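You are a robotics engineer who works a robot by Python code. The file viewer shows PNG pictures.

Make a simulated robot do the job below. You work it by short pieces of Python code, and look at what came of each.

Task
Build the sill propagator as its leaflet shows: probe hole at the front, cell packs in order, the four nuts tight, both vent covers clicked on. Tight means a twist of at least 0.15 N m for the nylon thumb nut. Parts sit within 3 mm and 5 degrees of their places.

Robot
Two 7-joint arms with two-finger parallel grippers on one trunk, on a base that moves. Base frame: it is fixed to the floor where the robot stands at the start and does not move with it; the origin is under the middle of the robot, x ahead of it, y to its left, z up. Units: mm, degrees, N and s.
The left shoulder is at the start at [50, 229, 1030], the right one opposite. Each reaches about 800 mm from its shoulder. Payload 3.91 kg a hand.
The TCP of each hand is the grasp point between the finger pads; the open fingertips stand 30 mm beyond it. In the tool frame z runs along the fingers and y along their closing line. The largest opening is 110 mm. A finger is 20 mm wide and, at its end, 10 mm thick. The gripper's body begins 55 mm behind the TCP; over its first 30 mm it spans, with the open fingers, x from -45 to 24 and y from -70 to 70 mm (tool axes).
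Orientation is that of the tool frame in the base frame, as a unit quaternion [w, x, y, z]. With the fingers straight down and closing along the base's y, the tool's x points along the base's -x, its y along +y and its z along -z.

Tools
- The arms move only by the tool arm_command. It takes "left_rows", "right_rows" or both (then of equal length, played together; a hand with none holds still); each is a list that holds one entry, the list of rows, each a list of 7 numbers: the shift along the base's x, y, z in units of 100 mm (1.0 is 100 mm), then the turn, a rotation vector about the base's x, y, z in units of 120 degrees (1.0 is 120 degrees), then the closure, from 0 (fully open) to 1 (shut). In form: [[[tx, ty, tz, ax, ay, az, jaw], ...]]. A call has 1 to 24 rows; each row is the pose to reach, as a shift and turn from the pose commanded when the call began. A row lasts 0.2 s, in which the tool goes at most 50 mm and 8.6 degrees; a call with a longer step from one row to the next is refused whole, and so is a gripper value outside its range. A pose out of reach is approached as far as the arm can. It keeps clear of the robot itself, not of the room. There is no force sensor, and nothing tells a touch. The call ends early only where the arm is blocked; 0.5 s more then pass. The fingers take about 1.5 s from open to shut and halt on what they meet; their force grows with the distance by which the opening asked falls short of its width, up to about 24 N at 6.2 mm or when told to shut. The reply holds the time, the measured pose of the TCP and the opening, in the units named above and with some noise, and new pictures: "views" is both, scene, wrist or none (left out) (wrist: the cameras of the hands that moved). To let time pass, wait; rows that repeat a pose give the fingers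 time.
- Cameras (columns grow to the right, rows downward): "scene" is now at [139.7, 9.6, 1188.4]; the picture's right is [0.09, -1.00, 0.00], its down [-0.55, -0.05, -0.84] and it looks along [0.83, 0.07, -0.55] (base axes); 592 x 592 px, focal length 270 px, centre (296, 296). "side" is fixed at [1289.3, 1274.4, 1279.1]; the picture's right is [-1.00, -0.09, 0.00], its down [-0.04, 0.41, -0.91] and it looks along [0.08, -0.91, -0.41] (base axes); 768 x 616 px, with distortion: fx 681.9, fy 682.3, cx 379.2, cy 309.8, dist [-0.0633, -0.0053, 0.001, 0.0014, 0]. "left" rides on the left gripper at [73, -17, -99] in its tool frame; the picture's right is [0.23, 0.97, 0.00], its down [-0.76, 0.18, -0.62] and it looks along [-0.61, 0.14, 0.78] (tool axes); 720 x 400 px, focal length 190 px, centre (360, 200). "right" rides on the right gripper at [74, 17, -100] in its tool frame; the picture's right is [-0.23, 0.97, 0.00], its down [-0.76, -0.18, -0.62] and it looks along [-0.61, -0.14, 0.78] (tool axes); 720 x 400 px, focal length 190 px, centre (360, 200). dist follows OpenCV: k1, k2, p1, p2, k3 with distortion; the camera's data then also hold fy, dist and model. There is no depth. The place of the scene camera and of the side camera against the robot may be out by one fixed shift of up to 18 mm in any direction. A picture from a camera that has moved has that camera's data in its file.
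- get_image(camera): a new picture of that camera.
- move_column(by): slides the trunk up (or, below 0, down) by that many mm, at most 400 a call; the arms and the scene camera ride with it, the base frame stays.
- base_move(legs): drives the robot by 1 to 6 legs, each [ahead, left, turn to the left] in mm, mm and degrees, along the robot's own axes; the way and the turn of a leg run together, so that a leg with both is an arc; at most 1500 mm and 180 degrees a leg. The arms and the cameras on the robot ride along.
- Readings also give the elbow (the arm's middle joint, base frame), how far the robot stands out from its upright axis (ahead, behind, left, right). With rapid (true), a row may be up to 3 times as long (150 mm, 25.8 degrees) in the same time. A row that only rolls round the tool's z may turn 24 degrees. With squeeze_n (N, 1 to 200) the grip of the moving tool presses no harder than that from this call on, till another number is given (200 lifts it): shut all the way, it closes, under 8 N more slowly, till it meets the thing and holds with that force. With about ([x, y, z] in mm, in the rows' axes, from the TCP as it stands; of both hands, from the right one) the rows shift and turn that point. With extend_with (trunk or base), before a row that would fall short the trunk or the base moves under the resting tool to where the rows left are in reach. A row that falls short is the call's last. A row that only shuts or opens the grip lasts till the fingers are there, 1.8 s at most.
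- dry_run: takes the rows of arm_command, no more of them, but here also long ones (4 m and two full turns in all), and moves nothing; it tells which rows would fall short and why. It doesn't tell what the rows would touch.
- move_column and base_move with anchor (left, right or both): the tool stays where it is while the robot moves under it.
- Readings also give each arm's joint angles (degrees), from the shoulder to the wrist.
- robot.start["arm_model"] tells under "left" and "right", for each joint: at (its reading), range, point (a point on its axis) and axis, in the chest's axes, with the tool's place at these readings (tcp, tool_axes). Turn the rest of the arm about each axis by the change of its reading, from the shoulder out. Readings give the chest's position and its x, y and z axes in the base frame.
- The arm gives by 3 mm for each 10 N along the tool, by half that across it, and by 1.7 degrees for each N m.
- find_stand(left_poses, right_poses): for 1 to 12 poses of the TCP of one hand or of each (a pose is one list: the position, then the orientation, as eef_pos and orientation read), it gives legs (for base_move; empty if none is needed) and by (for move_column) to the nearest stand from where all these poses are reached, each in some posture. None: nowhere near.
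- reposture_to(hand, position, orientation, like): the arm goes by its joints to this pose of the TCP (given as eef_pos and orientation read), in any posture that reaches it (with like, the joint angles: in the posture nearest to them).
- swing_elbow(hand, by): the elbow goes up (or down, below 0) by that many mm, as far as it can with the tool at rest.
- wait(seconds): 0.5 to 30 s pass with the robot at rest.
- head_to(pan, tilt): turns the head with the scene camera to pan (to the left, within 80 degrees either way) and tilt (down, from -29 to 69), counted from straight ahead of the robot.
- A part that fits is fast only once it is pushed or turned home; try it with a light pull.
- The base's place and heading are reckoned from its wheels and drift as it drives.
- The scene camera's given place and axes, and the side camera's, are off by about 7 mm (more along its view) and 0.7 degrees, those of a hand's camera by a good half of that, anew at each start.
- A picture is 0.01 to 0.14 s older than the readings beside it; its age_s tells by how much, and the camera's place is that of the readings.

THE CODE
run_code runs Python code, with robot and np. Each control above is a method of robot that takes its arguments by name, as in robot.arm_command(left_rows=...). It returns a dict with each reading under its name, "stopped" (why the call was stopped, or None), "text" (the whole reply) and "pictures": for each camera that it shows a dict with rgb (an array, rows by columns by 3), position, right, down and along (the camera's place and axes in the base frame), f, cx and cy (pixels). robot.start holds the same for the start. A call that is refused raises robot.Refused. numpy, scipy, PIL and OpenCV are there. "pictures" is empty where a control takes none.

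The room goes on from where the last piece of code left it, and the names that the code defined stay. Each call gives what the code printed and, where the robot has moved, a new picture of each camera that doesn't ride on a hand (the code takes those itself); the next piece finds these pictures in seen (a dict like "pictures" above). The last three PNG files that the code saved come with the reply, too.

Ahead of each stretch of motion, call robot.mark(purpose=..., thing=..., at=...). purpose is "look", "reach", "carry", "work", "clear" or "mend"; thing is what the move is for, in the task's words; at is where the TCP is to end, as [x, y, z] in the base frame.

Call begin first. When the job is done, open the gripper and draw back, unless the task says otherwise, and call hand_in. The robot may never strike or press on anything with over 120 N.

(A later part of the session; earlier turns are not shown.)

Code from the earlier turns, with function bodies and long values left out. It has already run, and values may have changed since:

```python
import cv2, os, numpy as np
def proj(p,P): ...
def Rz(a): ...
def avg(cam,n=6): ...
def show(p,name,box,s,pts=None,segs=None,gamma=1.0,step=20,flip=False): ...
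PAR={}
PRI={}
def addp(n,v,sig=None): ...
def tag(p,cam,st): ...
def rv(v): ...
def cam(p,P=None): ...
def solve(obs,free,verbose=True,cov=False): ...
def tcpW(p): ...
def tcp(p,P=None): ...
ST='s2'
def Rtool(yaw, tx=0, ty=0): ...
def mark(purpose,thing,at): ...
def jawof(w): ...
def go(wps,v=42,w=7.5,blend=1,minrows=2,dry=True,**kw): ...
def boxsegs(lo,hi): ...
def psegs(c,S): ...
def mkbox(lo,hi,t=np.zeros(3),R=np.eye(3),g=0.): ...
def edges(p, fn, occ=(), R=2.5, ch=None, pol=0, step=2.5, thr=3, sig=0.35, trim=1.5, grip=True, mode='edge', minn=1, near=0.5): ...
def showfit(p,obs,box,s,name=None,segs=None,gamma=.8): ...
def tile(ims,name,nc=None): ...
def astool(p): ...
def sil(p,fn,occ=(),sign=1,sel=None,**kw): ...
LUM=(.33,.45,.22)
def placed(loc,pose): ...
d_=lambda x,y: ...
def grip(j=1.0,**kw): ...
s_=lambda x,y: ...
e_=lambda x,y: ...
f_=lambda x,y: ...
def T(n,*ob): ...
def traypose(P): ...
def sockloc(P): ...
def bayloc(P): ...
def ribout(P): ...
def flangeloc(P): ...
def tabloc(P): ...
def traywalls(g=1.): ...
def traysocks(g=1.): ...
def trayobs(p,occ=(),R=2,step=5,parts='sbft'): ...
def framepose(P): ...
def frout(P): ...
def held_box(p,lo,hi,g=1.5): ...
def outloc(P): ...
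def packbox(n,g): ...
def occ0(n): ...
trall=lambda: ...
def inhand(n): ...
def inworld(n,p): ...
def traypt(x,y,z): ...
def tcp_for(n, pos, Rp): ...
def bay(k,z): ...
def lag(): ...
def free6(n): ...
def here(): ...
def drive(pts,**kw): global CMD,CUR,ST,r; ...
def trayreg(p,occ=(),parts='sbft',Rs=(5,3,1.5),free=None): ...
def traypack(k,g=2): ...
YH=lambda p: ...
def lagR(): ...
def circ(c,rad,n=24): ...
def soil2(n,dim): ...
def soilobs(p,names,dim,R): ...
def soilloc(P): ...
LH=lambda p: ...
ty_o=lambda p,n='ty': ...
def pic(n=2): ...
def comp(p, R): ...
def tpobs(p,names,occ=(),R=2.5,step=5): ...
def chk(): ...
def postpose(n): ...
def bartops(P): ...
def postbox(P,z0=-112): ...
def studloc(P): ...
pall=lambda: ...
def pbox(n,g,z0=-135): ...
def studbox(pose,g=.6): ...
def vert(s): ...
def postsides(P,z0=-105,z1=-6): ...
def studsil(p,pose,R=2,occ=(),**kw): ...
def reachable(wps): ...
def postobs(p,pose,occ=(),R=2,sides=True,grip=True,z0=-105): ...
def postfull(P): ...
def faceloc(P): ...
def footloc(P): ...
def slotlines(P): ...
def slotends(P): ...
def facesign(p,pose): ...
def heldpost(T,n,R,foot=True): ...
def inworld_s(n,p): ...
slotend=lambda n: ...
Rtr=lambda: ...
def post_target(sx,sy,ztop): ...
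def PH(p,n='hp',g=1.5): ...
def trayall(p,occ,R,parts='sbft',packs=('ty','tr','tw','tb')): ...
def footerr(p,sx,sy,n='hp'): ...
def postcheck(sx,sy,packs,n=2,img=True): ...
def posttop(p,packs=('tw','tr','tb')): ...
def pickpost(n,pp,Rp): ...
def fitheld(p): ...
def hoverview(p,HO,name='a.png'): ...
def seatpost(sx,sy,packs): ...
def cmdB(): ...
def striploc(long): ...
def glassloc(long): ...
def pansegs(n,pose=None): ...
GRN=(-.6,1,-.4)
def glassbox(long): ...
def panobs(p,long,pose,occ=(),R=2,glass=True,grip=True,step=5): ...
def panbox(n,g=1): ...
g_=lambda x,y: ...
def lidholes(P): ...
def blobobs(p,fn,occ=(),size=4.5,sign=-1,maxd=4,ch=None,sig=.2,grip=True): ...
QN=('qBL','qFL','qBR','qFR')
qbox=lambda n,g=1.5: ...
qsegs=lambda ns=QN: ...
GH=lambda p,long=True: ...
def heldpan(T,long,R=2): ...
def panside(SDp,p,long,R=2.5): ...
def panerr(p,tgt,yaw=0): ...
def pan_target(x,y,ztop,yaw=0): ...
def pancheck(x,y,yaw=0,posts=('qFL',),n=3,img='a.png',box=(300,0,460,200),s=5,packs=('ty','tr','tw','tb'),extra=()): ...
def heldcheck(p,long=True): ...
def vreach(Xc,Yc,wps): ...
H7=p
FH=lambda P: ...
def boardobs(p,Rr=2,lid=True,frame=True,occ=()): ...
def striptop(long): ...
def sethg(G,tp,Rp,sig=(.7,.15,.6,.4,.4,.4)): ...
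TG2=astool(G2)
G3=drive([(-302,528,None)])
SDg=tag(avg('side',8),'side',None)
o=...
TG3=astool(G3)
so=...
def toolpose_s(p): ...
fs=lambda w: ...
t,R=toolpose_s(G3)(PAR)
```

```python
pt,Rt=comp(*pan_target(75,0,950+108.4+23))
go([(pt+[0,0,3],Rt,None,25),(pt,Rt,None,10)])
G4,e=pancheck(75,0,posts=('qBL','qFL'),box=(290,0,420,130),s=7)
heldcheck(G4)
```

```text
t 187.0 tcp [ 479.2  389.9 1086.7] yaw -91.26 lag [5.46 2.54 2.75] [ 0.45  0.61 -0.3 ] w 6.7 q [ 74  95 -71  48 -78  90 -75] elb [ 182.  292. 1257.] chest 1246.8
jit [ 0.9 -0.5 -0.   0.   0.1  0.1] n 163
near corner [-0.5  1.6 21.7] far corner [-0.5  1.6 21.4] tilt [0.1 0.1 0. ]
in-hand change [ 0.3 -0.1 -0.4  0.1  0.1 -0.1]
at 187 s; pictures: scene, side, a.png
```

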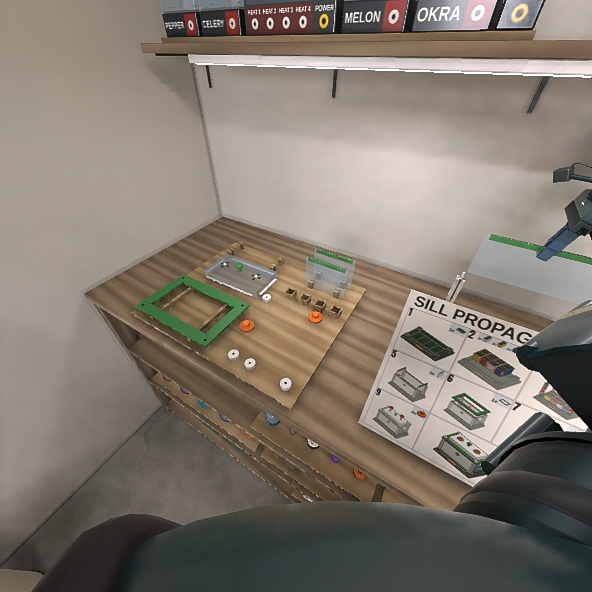

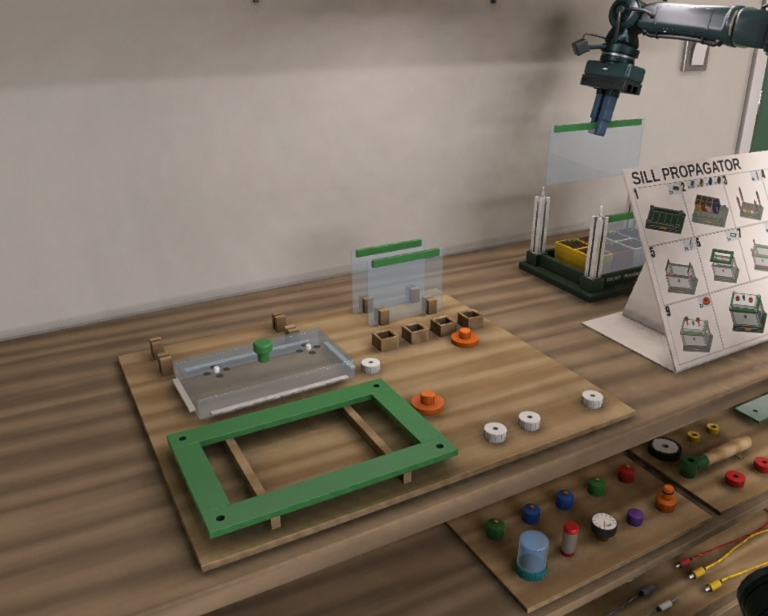

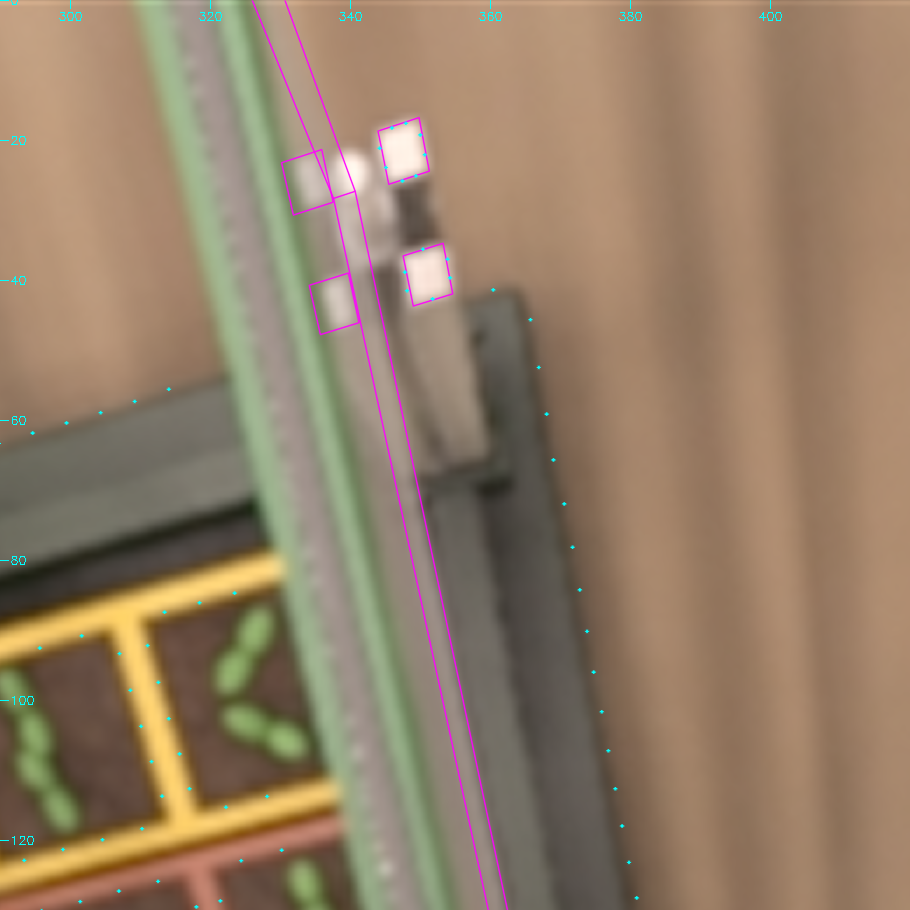

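```python
pt,Rt=comp(*pan_target(75,0,950+108.4+4))
pc,Rc=cmdB()
go([([pt[0],pt[1],pc[2]-1],Rt,None,3),(pt,Rt,None,8)])
G5,e=pancheck(75,0,posts=('qBL','qFL'),box=(290,0,420,130),s=6,img=None)
heldcheck(G5)
SD5=tag(avg('side',8),'side',None)
a=show(G5,None,(300,0,400,100),7,gamma=.75); b=show(SD5,None,(525,165,575,215),14,gamma=.75); tile([a,b],'a.png')
```

```text
t 188.1 tcp [ 479.5  387.7 1067.6] yaw -91.33 lag [5.5  1.77 1.2 ] [ 0.01  0.48 -0.37] w 6.7 q [ 72  95 -74  48 -75  86 -76] elb [ 180.  295. 1252.] chest 1246.8
jit [ 1.1 -0.2  1.2  0.2  0.1  0.1] n 178
near corner [ 0.7 -1.   3.1] far corner [ 0.6 -1.   4.2] tilt [-0.3 -0.2 -0. ]
in-hand change [ 0.6 -0.1 -1.  -0.5 -0.6  0. ]
at 188 s; pictures: scene, side, a.png
```

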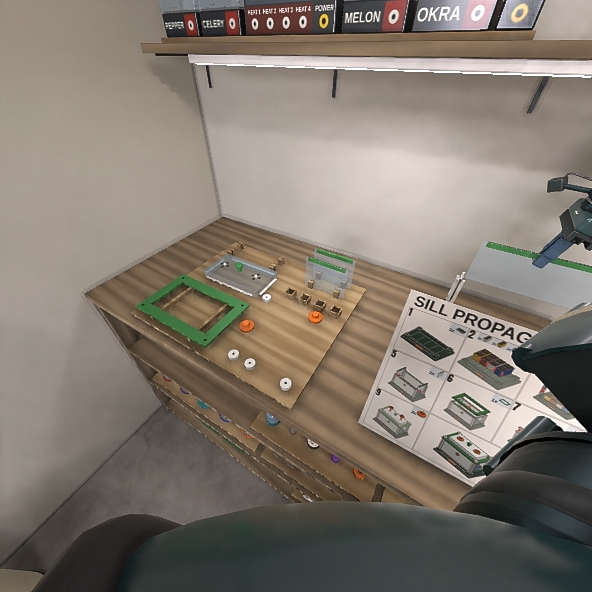

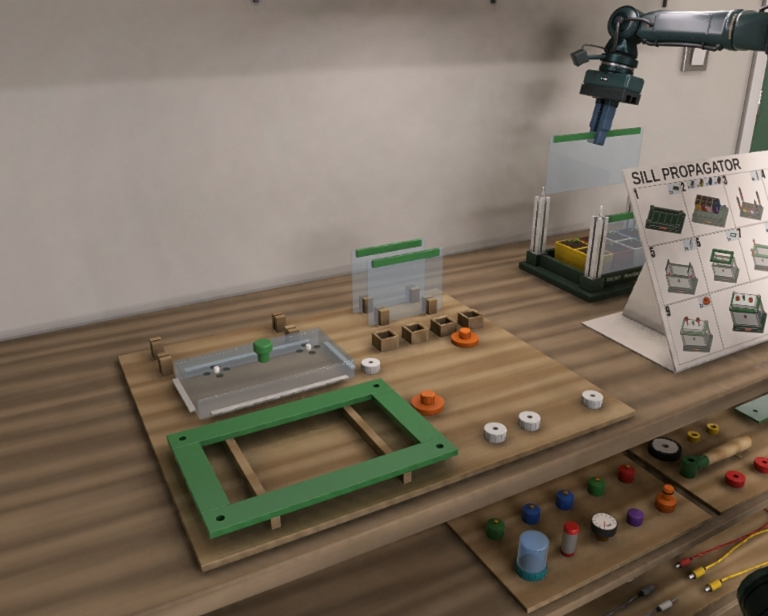

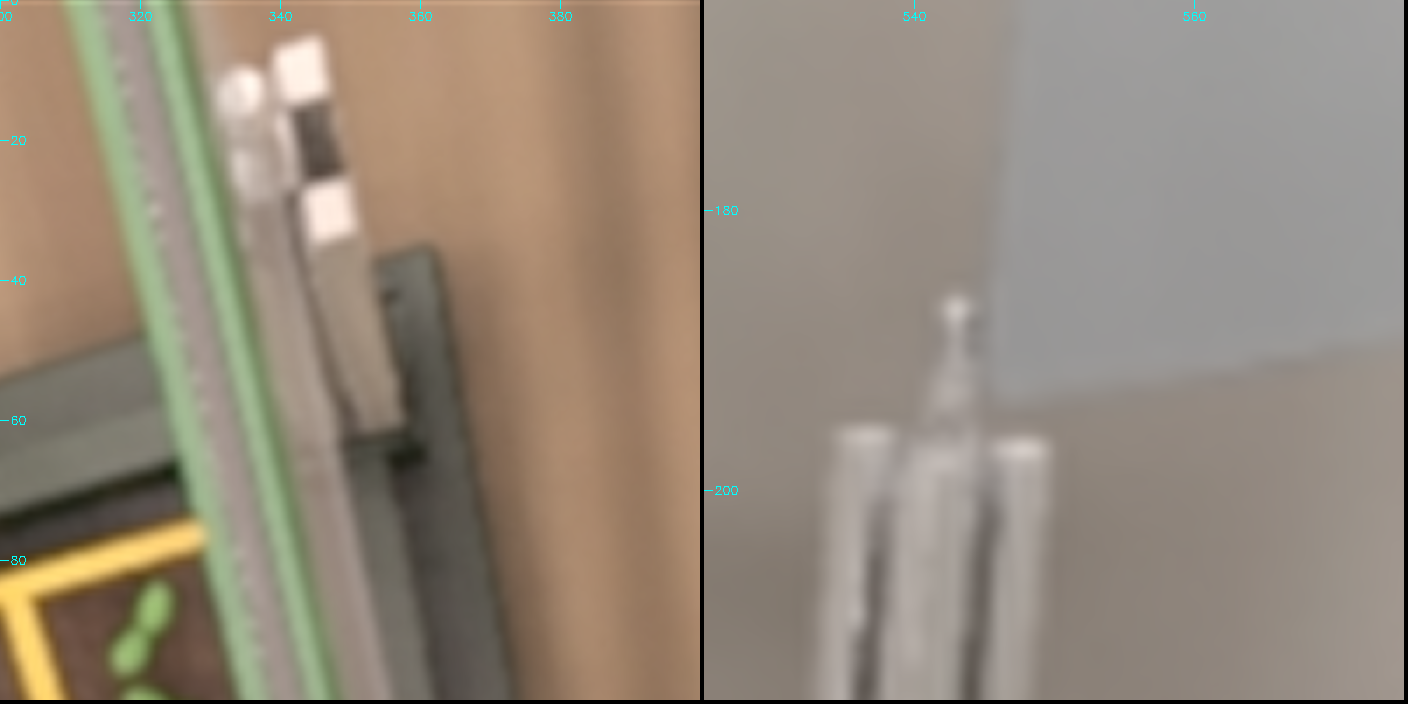

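```python
pt,Rt=comp(*pan_target(75,0,950+108.4-14))
pc,Rc=cmdB()
go([([pt[0],pt[1],pc[2]-1.5],Rt,None,2),(pt,Rt,None,6)])
G6,e=pancheck(75,0,posts=('qBL','qFL'),box=(290,0,420,130),s=6,img='a.png')
heldcheck(G6)
```

```text
t 189.5 tcp [ 479.9  387.3 1052.9] yaw -91.29 lag [6.27 0.85 4.17] [ 0.37  0.63 -0.34] w 6.7 q [ 70  95 -76  48 -71  83 -77] elb [ 183.  293. 1252.] chest 1246.8
jit [-0.   0.5 -1.   0.   0.   0.1] n 188
near corner [ -0.4   0.2 -12.9] far corner [ -0.5   0.2 -13.7] tilt [ 0.2  0.1 -0. ]
in-hand change [-0.7 -0.1 -1.2 -1.1 -1.2  0.1]
at 190 s; pictures: scene, side, a.png
```

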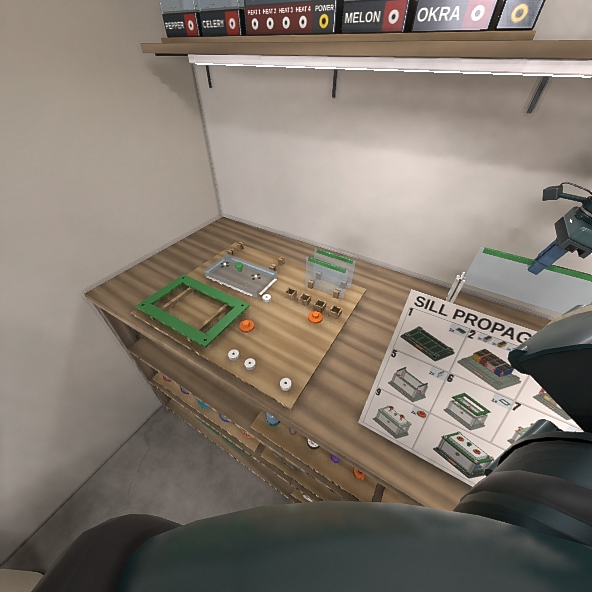

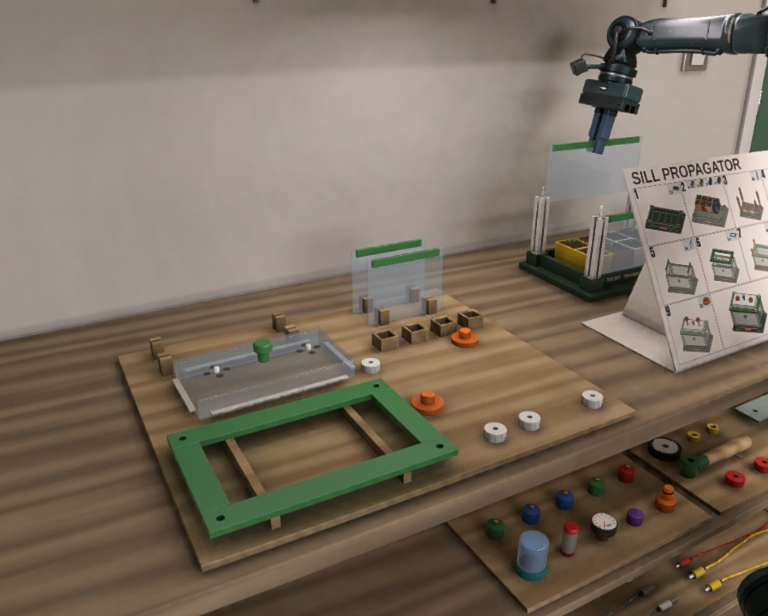

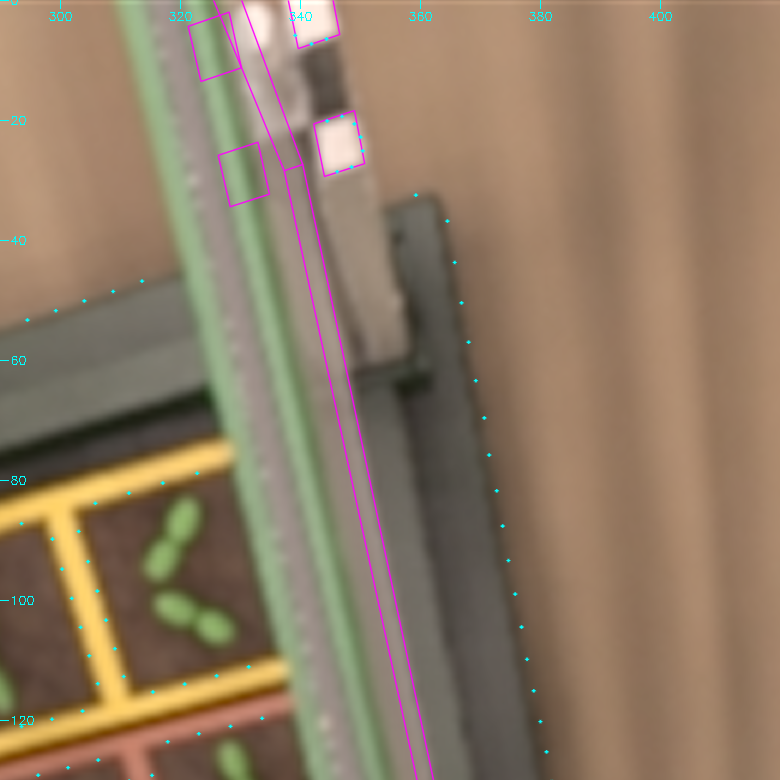

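```python
def sidecheck(G,long=True,img='a.png',box=(520,120,660,220),s=8):
    SDx=tag(avg('side',8),'side',None); old=PAR['hg'].copy(); olds=PAR['so'].copy(); pr=PRI['hg']; prs=PRI['so']
    PRI['hg']=(old.copy(),np.array([1,.2,1,1.5,1.5,.3])); PRI['so']=(olds.copy(),np.ones(3)*.7)
    for Rr in (2.5,1.5):
        so=panside(SDx,G,long,Rr); solve(so,['hg','so'],verbose=False)
    print('side: hg change',(PAR['hg']-old).round(2),'so change',(PAR['so']-olds).round(2))
    PAR['hg'][:]=old; PAR['so'][:]=olds; PRI['hg']=pr; PRI['so']=prs
    if img: showfit(SDx,so,box,s,img,segs=placed(glassbox(long),inworld_s('hg',G))(PAR))
    return SDx
SD6=sidecheck(G6)
```

```text
side: hg change [ 0.   0.  -0.6  0.7 -0.7  0.1] so change [ 0.1 -0.1  0.3]
at 190 s; pictures: a.png
```

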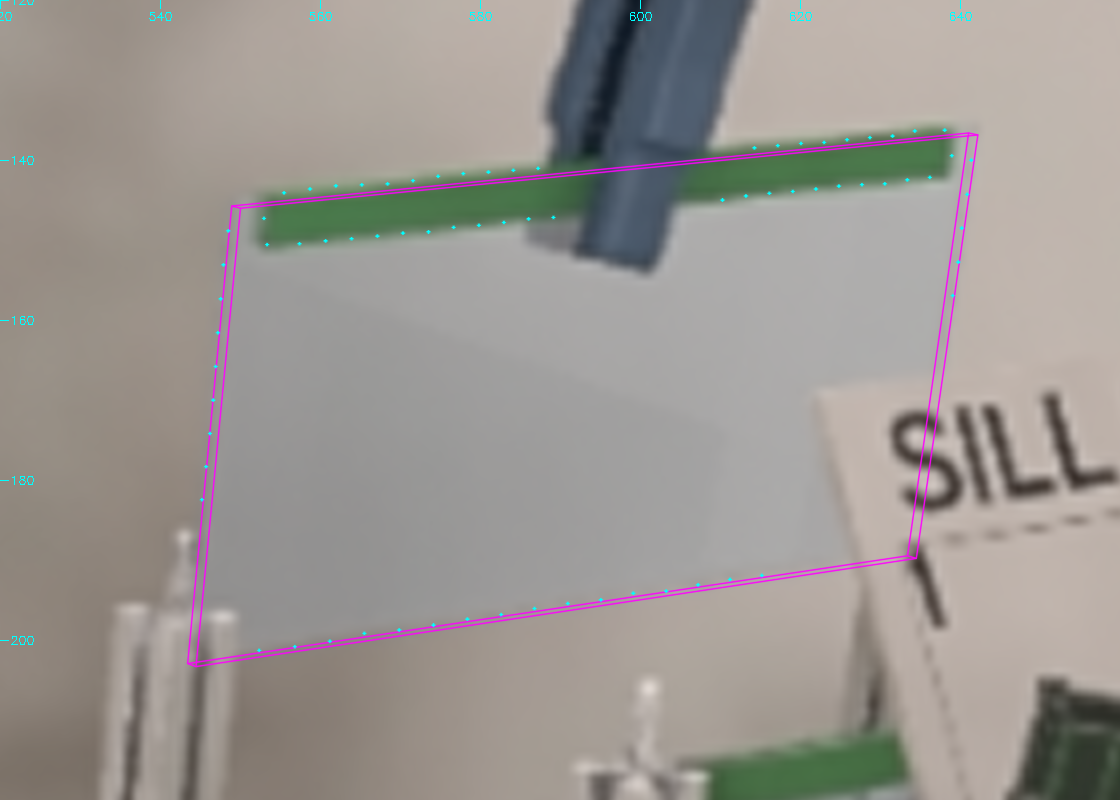

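```python
pt,Rt=comp(*pan_target(75,0,946.5))
go([(pt+[0,0,14],Rt,None,14),(pt,Rt,None,7)])
G7,e=pancheck(75,0,posts=(),box=(200,0,480,260),s=3.5,img='a.png')
heldcheck(G7)
SD7b=sidecheck(G7,img='b.png',box=(510,160,650,280),s=7)
```

```text
t 191.8 tcp [479.5 387.7 954.9] yaw -91.24 lag [5.48 1.09 4.81] [ 0.53  0.46 -0.32] w 6.8 q [ 60  89 -90  42 -52  68 -85] elb [ 197.  315. 1233.] chest 1246.9
jit [-0.3 -0.2 -0.2  0.1 -0.   0.2] n 210
near corner [  -1.1   -0.  -109.9] far corner [  -0.4   -0.  -111. ] tilt [ 0.3 -0.2  0.2]
in-hand change [-0.1 -0.2 -0.4 -0.7 -0.9  0. ]
side: hg change [-0.9 -0.  -0.6 -0.6  0.4  0.2] so change [-0.4 -0.5  0.2]
at 192 s; pictures: scene, side, a.png, b.png
```

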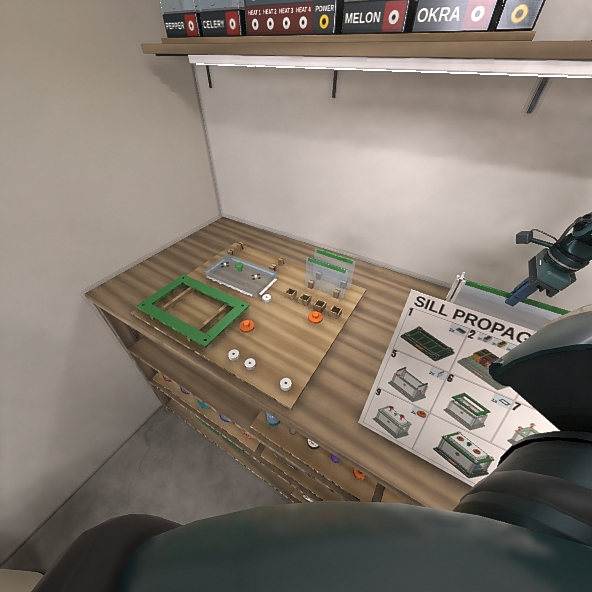

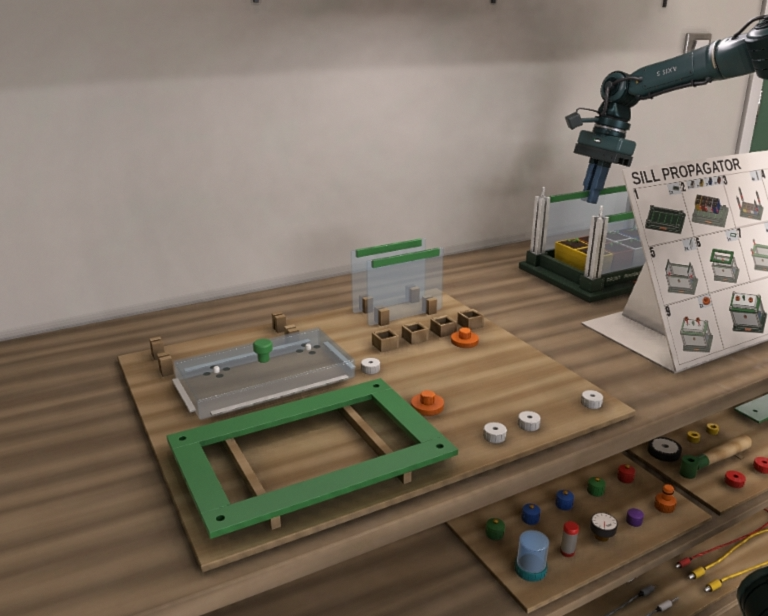

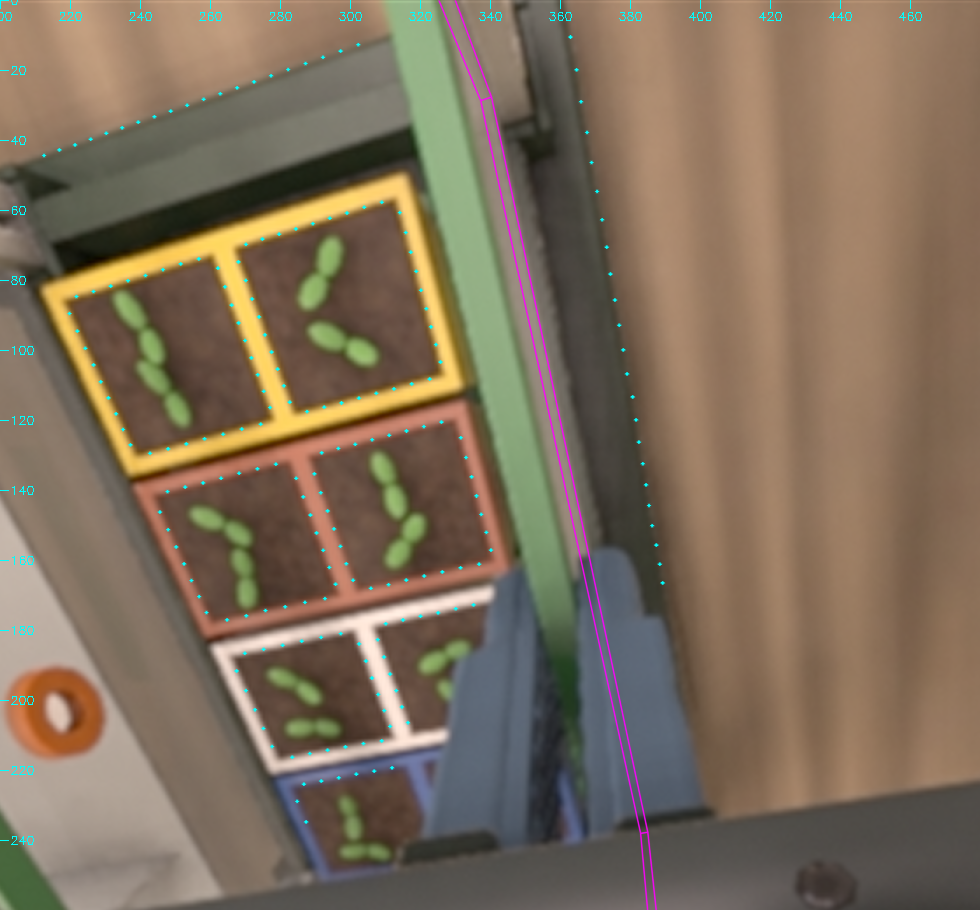

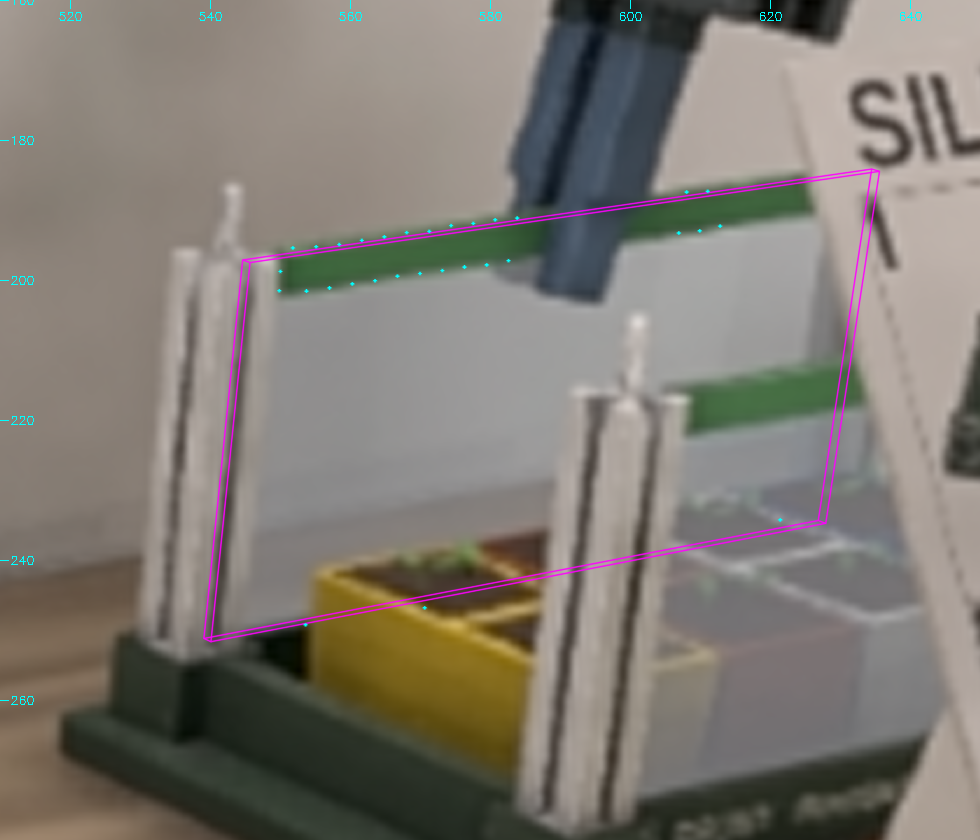

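```python
pc,Rc=cmdB()
mark('clear','back long panel',pc+[-50,20,85])
grip(jawof(24))
go([(pc+[0,-8,42],Rc,None,30),(pc+[-50,40,82],Rc,None)])
G8=pic(3)
R14=Rtool(-90.57,14); Rp14=Rz(-90.57)@R14
for Yc in (700,):
    print(vreach(-303,Yc,[((460,860,1000),R14),((460,860,921),R14)])[:200])
    print(vreach(-303,Yc,[((405,700,1093),Rz(-45)@R14),((402,265,1093),Rp14),((402,265,953),Rp14),((407,515,1093),Rp14),((407,515,953),Rp14)])[:300])
show(G8,'a.png',(160,0,560,290),3);
```

```text
t 192.6 tcp [478.5 388.3 953.6] yaw -91.23 lag [4.46 1.66 3.53] [ 0.65  0.54 -0.31] w 23.6 q [ 59  90 -90  43 -52  68 -85] elb [ 194.  315. 1236.] chest 1246.8
t 194.3 tcp [ 429.   426.3 1035. ] yaw -91.31 lag [ 5.   -0.3   2.86] [ 0.47  0.46 -0.39] w 23.6 q [ 66 103 -79  72 -68  73 -64] elb [ 157.  260. 1270.] chest 1244.8
every row is in reach
every row is in reach
at 194 s; pictures: scene, side, a.png
```

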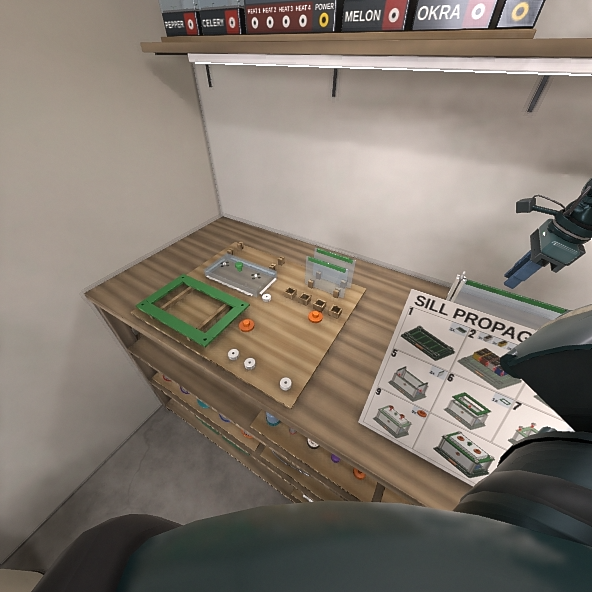

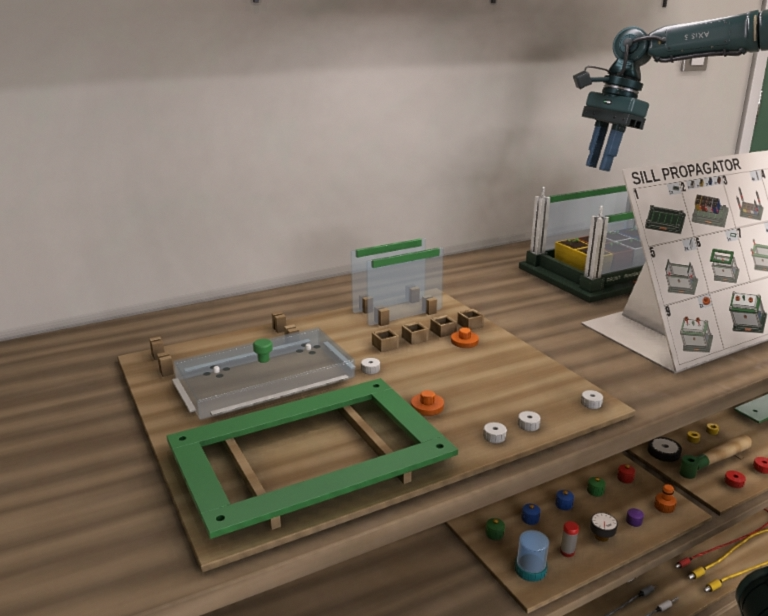

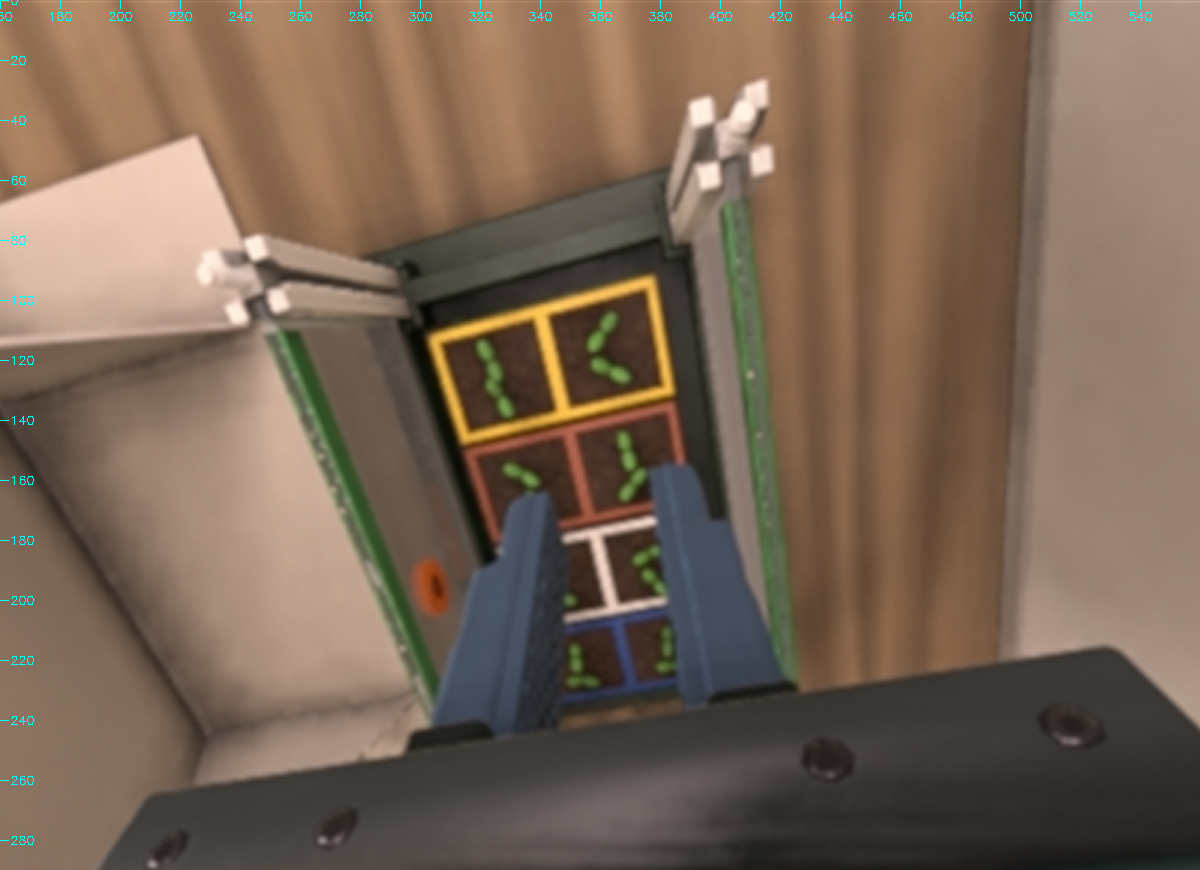

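```python
addp('wF',[*traypt(-75,0,947.5),0,0,-1.14],[.5,.5,3,.3,.2,.1]); addp('wB',[*traypt(75,0,947.5),0,0,-1.14],[.5,.5,3,.3,.2,.1])
wbox=lambda n,g=1:mkbox((-3.5,-(120.5 if n in('wF','wB') else 70.3),-110),(3.5,(120.5 if n in('wF','wB') else 70.3),0),*free6(n)(PAR),g)
WN=['wF','wB']
def postsobs(p,Rr,names=QN,occ=()): return sum([edges(p,placed(bartops,free6(n)),[studbox(free6(n))]+list(occ),R=min(Rr,2),ch=LUM,pol=1,step=2,thr=6,sig=.3,trim=1) for n in names],[])
def wallobs(p,Rr,occ=()): return sum([sil(p,placed(striploc(n in('wF','wB')),free6(n)),[qbox(q,1) for q in QN]+list(occ),R=Rr,ch=GRN,step=5,thr=2,sig=.4,trim=1) for n in WN],[])
for Rr in (4,2.5,1.5):
    o=trayall(G8,[qbox(n,3) for n in QN]+[wbox(n) for n in WN],Rr,parts='sft')
    if Rr<3: o+=postsobs(G8,Rr,('qBL','qFL'))+wallobs(G8,Rr)
    solve(o,[G8['jit']]+(['wF','wB'] if Rr<3 else []),verbose=(Rr<2))
showfit(G8,o,(200,0,460,260),4,'b.png')
mark('reach','short panel',(404.4,860.7,921))
H9=drive([(-303,700,None)])
show(H9,'a.png',(0,0,720,400),1.6);
```

```text
j69 [1.37 0.12 0.5  0.04 0.1  0.14] +- [0.32 0.17 0.14 0.04 0.08 0.03]
wF [330.79 391.25 949.76  -0.35  -0.14  -1.23] +- [0.45 0.28 0.83 0.21 0.2  0.09]
wB [480.05 388.53 950.4   -0.15   0.04  -1.05] +- [0.3  0.29 1.58 0.28 0.2  0.07]
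n 271 med px 0.189 rms 0.281
legs [[155.3, 83.6, 0.0]] here [-302.1  708.6   60. ]
t 196.1 tcp [ 435.1  609.8 1035.5] yaw -91.29 lag [ 5.   -0.29  2.86] [ 0.47  0.46 -0.39] w 23.6 q [ 66 103 -79  72 -69  73 -64] elb [ 163.  444. 1268.] chest 1245.0
at 196 s; pictures: scene, side, b.png, a.png
```

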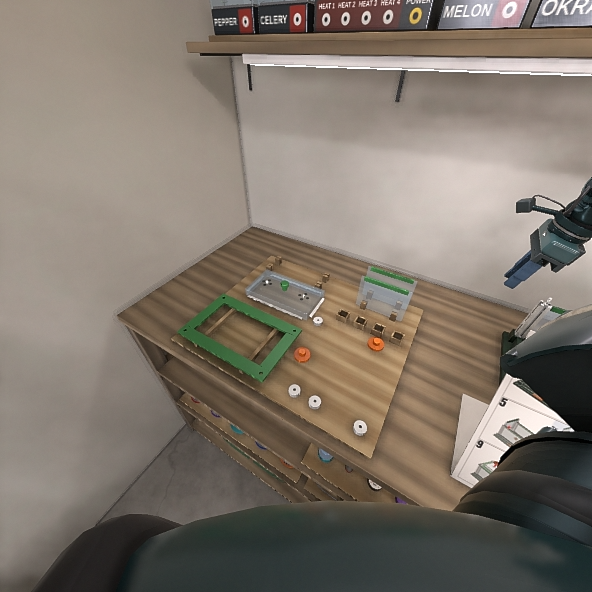

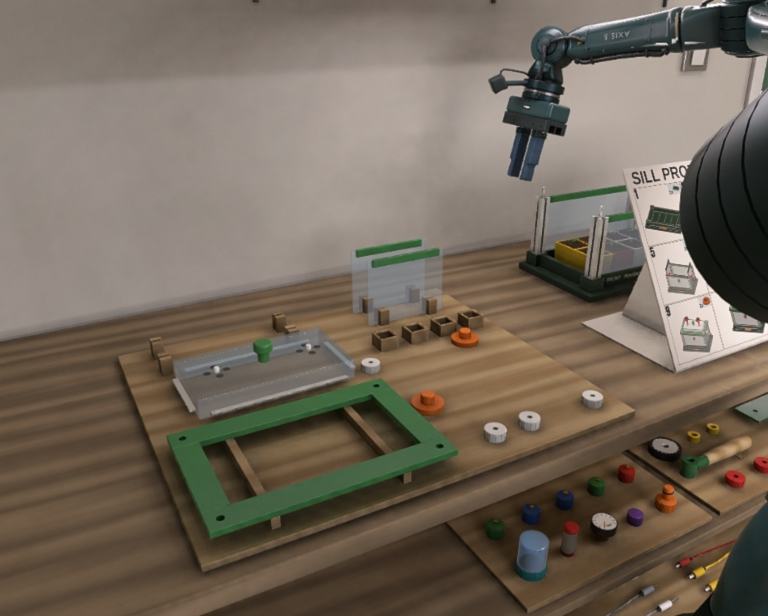

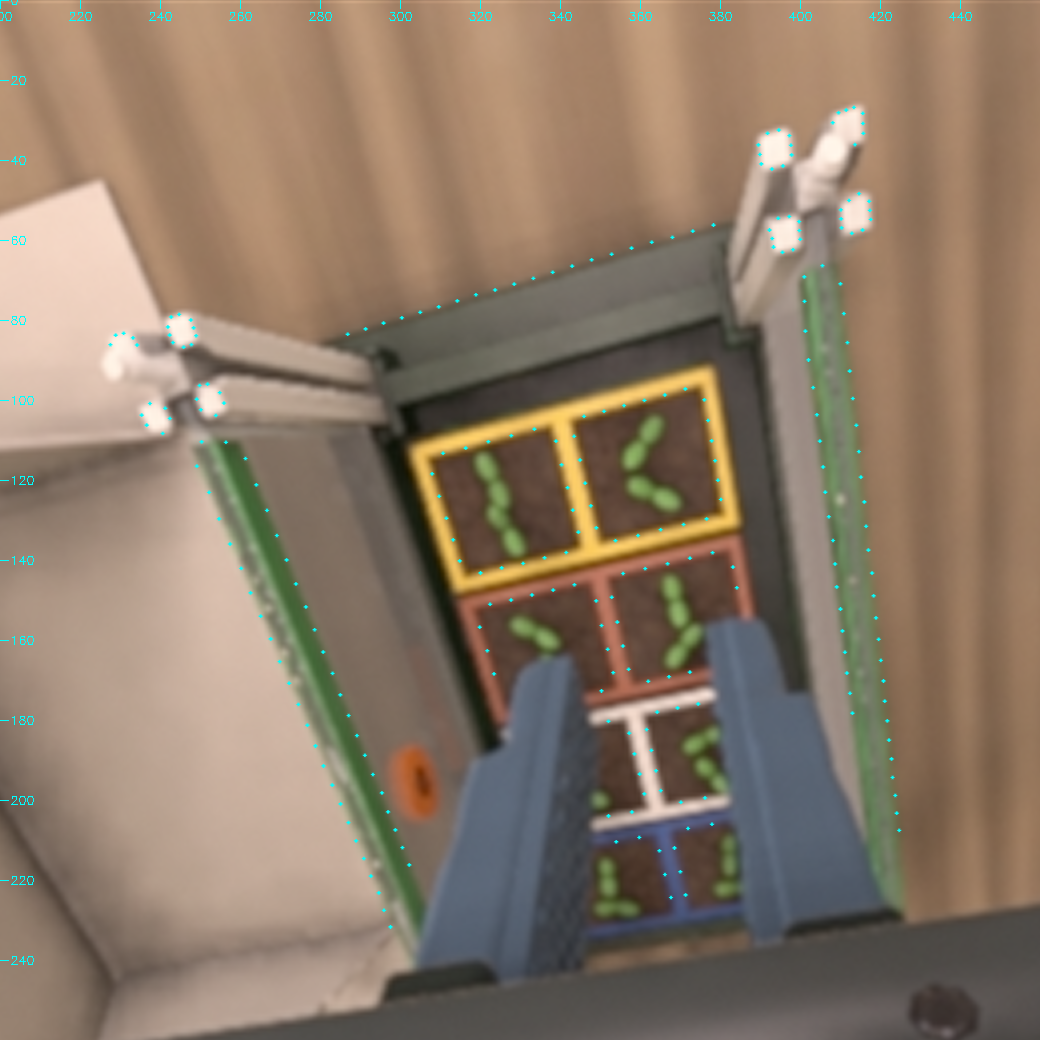

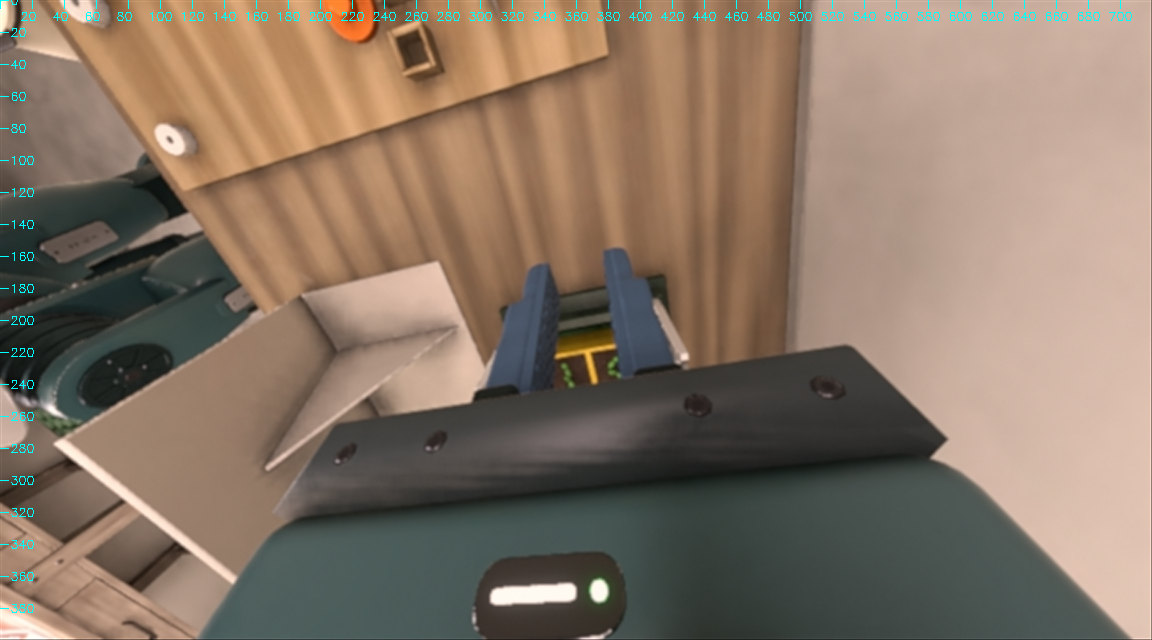

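```python
pt,Rt=comp((404.4,860.7,958),R14)
go([(pt+[4,-45,30],Rt,None),(pt,Rt,None,30)])
H10=pic(3)
show(H10,'a.png',(0,0,560,300),2.4,segs=psegs(cam(H10),np.concatenate([pansegs('SF'),pansegs('SB')])),pts=[(proj(cam(H10),[PAR[n] for n in ('n1','n2','n3','n4','hBR','hFR')]),(0,255,255))]);
```

```text
t 198.7 tcp [403.  860.7 957.3] yaw -90.81 lag [ 3.59 -0.29  2.15] [ 0.47  0.42 -0.64] w 23.6 q [ 64  73 -74  70 -86  67 -35] elb [ 224.  579. 1202.] chest 1245.0
at 199 s; pictures: scene, side, a.png
```

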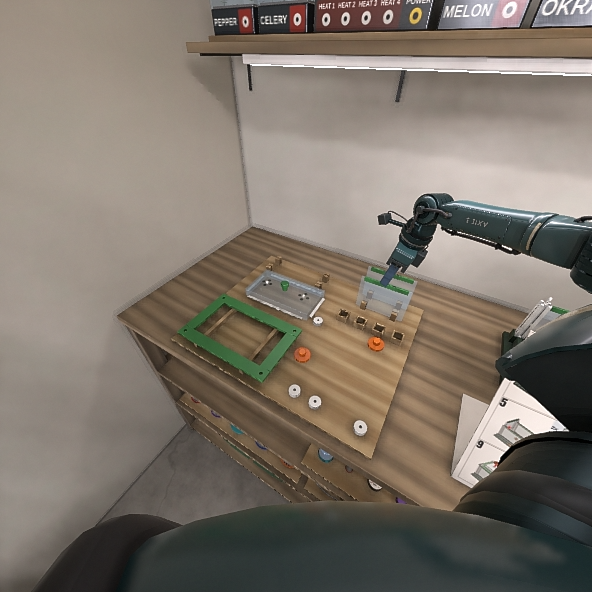

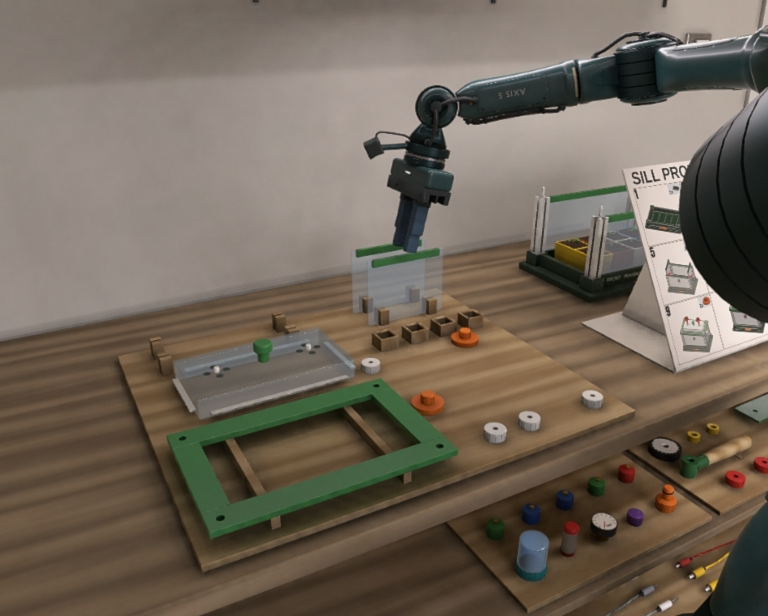

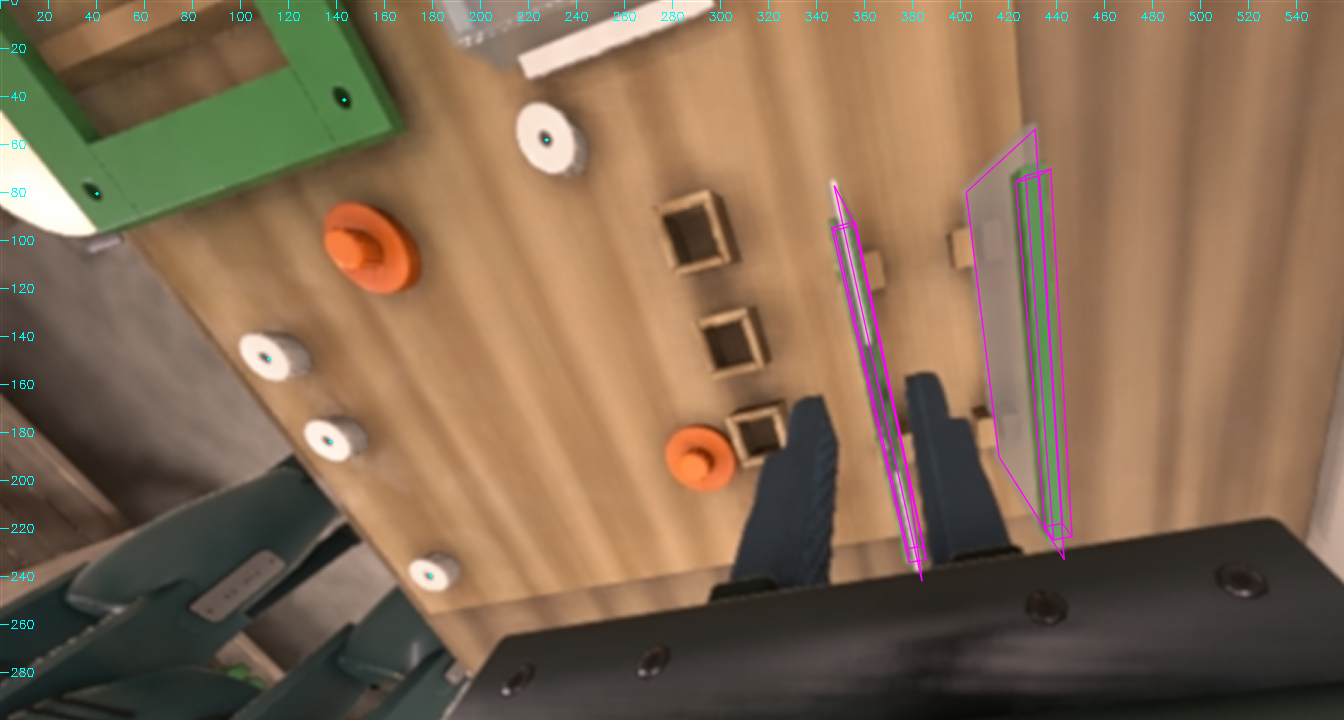

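```python
NUT=lambda P:np.array([P[n] for n in NN]); NN=['n1','n2','n3','n4']
def boardall(p,Rr=2,occ=(),lid=False): return blobobs(p,NUT,occ,size=2.5,maxd=3)+boardobs(p,Rr,lid=lid,occ=occ)
for Rr in (3,1.5):
    o=boardall(H10,Rr); solve(o,[ST],verbose=(Rr<2))
for n in ('SF','SB'): PRI[n]=(PAR[n].copy(),np.array([2,2,.5,.1,.3,.2]))
for Rr in (3.5,2,1.5):
    o=boardall(H10,min(Rr,2))+boardall(H7,min(Rr,2))
    o2=edges(H10,placed(striptop(False),free6('SF')),R=Rr,ch=GRN,pol=1,step=3,thr=2,sig=.4,trim=1)+panobs(H10,False,free6('SB'),R=Rr)+panobs(H7,False,free6('SB'),R=min(Rr,2))+panobs(H7,False,free6('SF'),R=min(Rr,2))
    solve(o+o2,[H10['jit'],H7['jit'],'SF','SB'],verbose=(Rr<2))
print(tcp(H10)[0])
showfit(H10,o+o2,(320,40,470,250),5,'a.png');
```

```text
s9 [ 4.35 -0.11  0.45] +- [0.28 0.42 0.05]
n 46 med px 0.353 rms 0.268
j71 [-1.17 -0.45 -2.03  0.13  0.11 -0.07] +- [0.31 0.46 0.4  0.06 0.05 0.05]
j60 [ 0.04  1.25 -2.71 -0.11  0.17  0.05] +- [0.5  0.54 0.49 0.08 0.08 0.05]
SF [405.7  862.1  916.87   0.06   1.72  -0.64] +- [0.26 0.35 0.44 0.1  0.1  0.07]
SB [460.22 861.06 915.52   0.06   1.39  -0.5 ] +- [0.32 0.37 0.43 0.09 0.08 0.08]
n 368 med px 0.247 rms 0.346
[403.2 859.9 955.3]
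at 199 s; pictures: a.png
```

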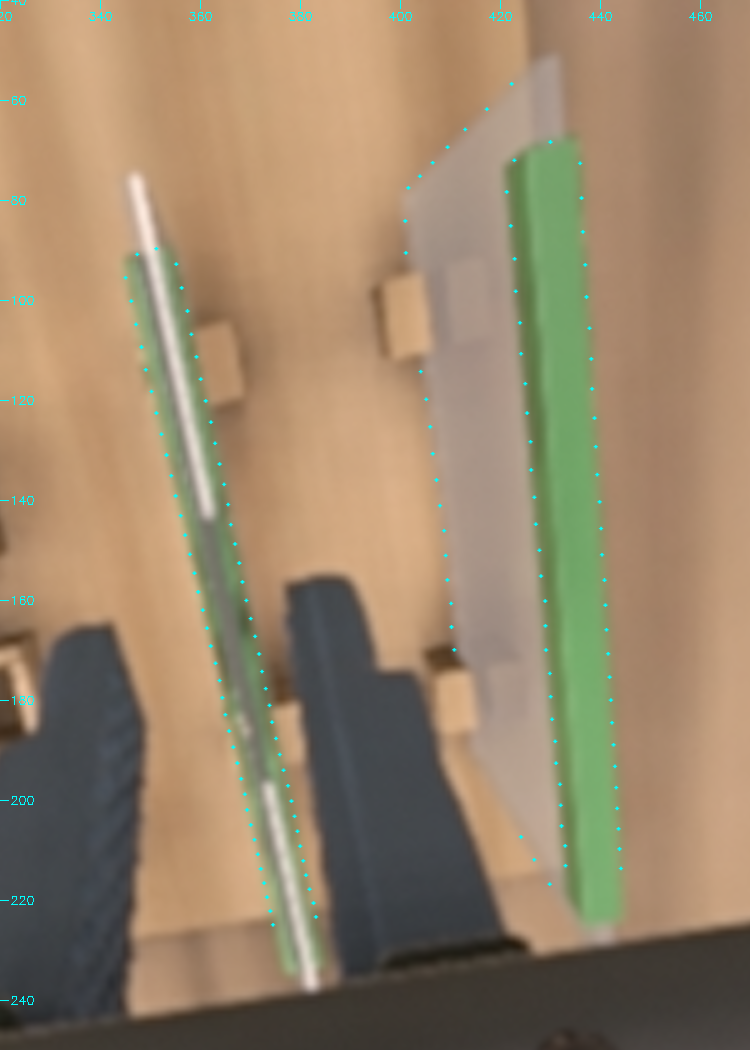

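```python
SFp=PAR['SF'].copy()
pt,Rt=comp((SFp[0]-2.1,SFp[1],SFp[2]+5),Rtool(-90.6,14))
go([(pt+[0,0,15],Rt,None,25),(pt,Rt,None,18)])
grip(1.0,squeeze_n=200)
G1=pic(3)
PAR[G1['jit']][:]=PAR[H10['jit']]
for Rr in (3,1.5):
    og=boardall(G1,Rr,occ=[panbox('SF')])+panobs(G1,False,free6('SB'),R=Rr); solve(og,[G1['jit']],verbose=(Rr<2))
print(tcp(G1)[0])
t,R=tcp(G1)
sethg(G1,np.array([t[0],SFp[1],SFp[2]]),Rz(-0.6)@rv([0.05,0,0]))
TG1=astool(G1)
showfit(G1,og,(280,0,480,290),3,'a.png',segs=np.concatenate([placed(striploc(False),inworld('hg',G1))(PAR),placed(glassbox(False),inworld('hg',G1))(PAR)]));
```

```text
t 199.7 tcp [406.7 862.2 923.7] yaw -90.08 lag [ 5.5  -0.65  1.91] [ 0.63  0.46 -0.21] w 23.6 q [ 62  70 -77  66 -84  63 -38] elb [ 228.  590. 1191.] chest 1246.5
t 200.4 tcp [406.7 862.2 923.6] yaw -90.08 lag [ 5.55 -0.63  1.89] [ 0.64  0.43 -0.21] w 6.2 q [ 62  70 -77  66 -84  63 -38] elb [ 228.  590. 1191.] chest 1246.5
j72 [-2.13  0.65 -1.24 -0.04  0.08 -0.14] +- [0.27 0.21 0.36 0.06 0.06 0.02]
n 122 med px 0.142 rms 0.317
[404.6 862.8 922.4]
hg [ -2.1   0.2   5.2 -10.8 -11.1  89.2]
at 200 s; pictures: scene, side, a.png
```

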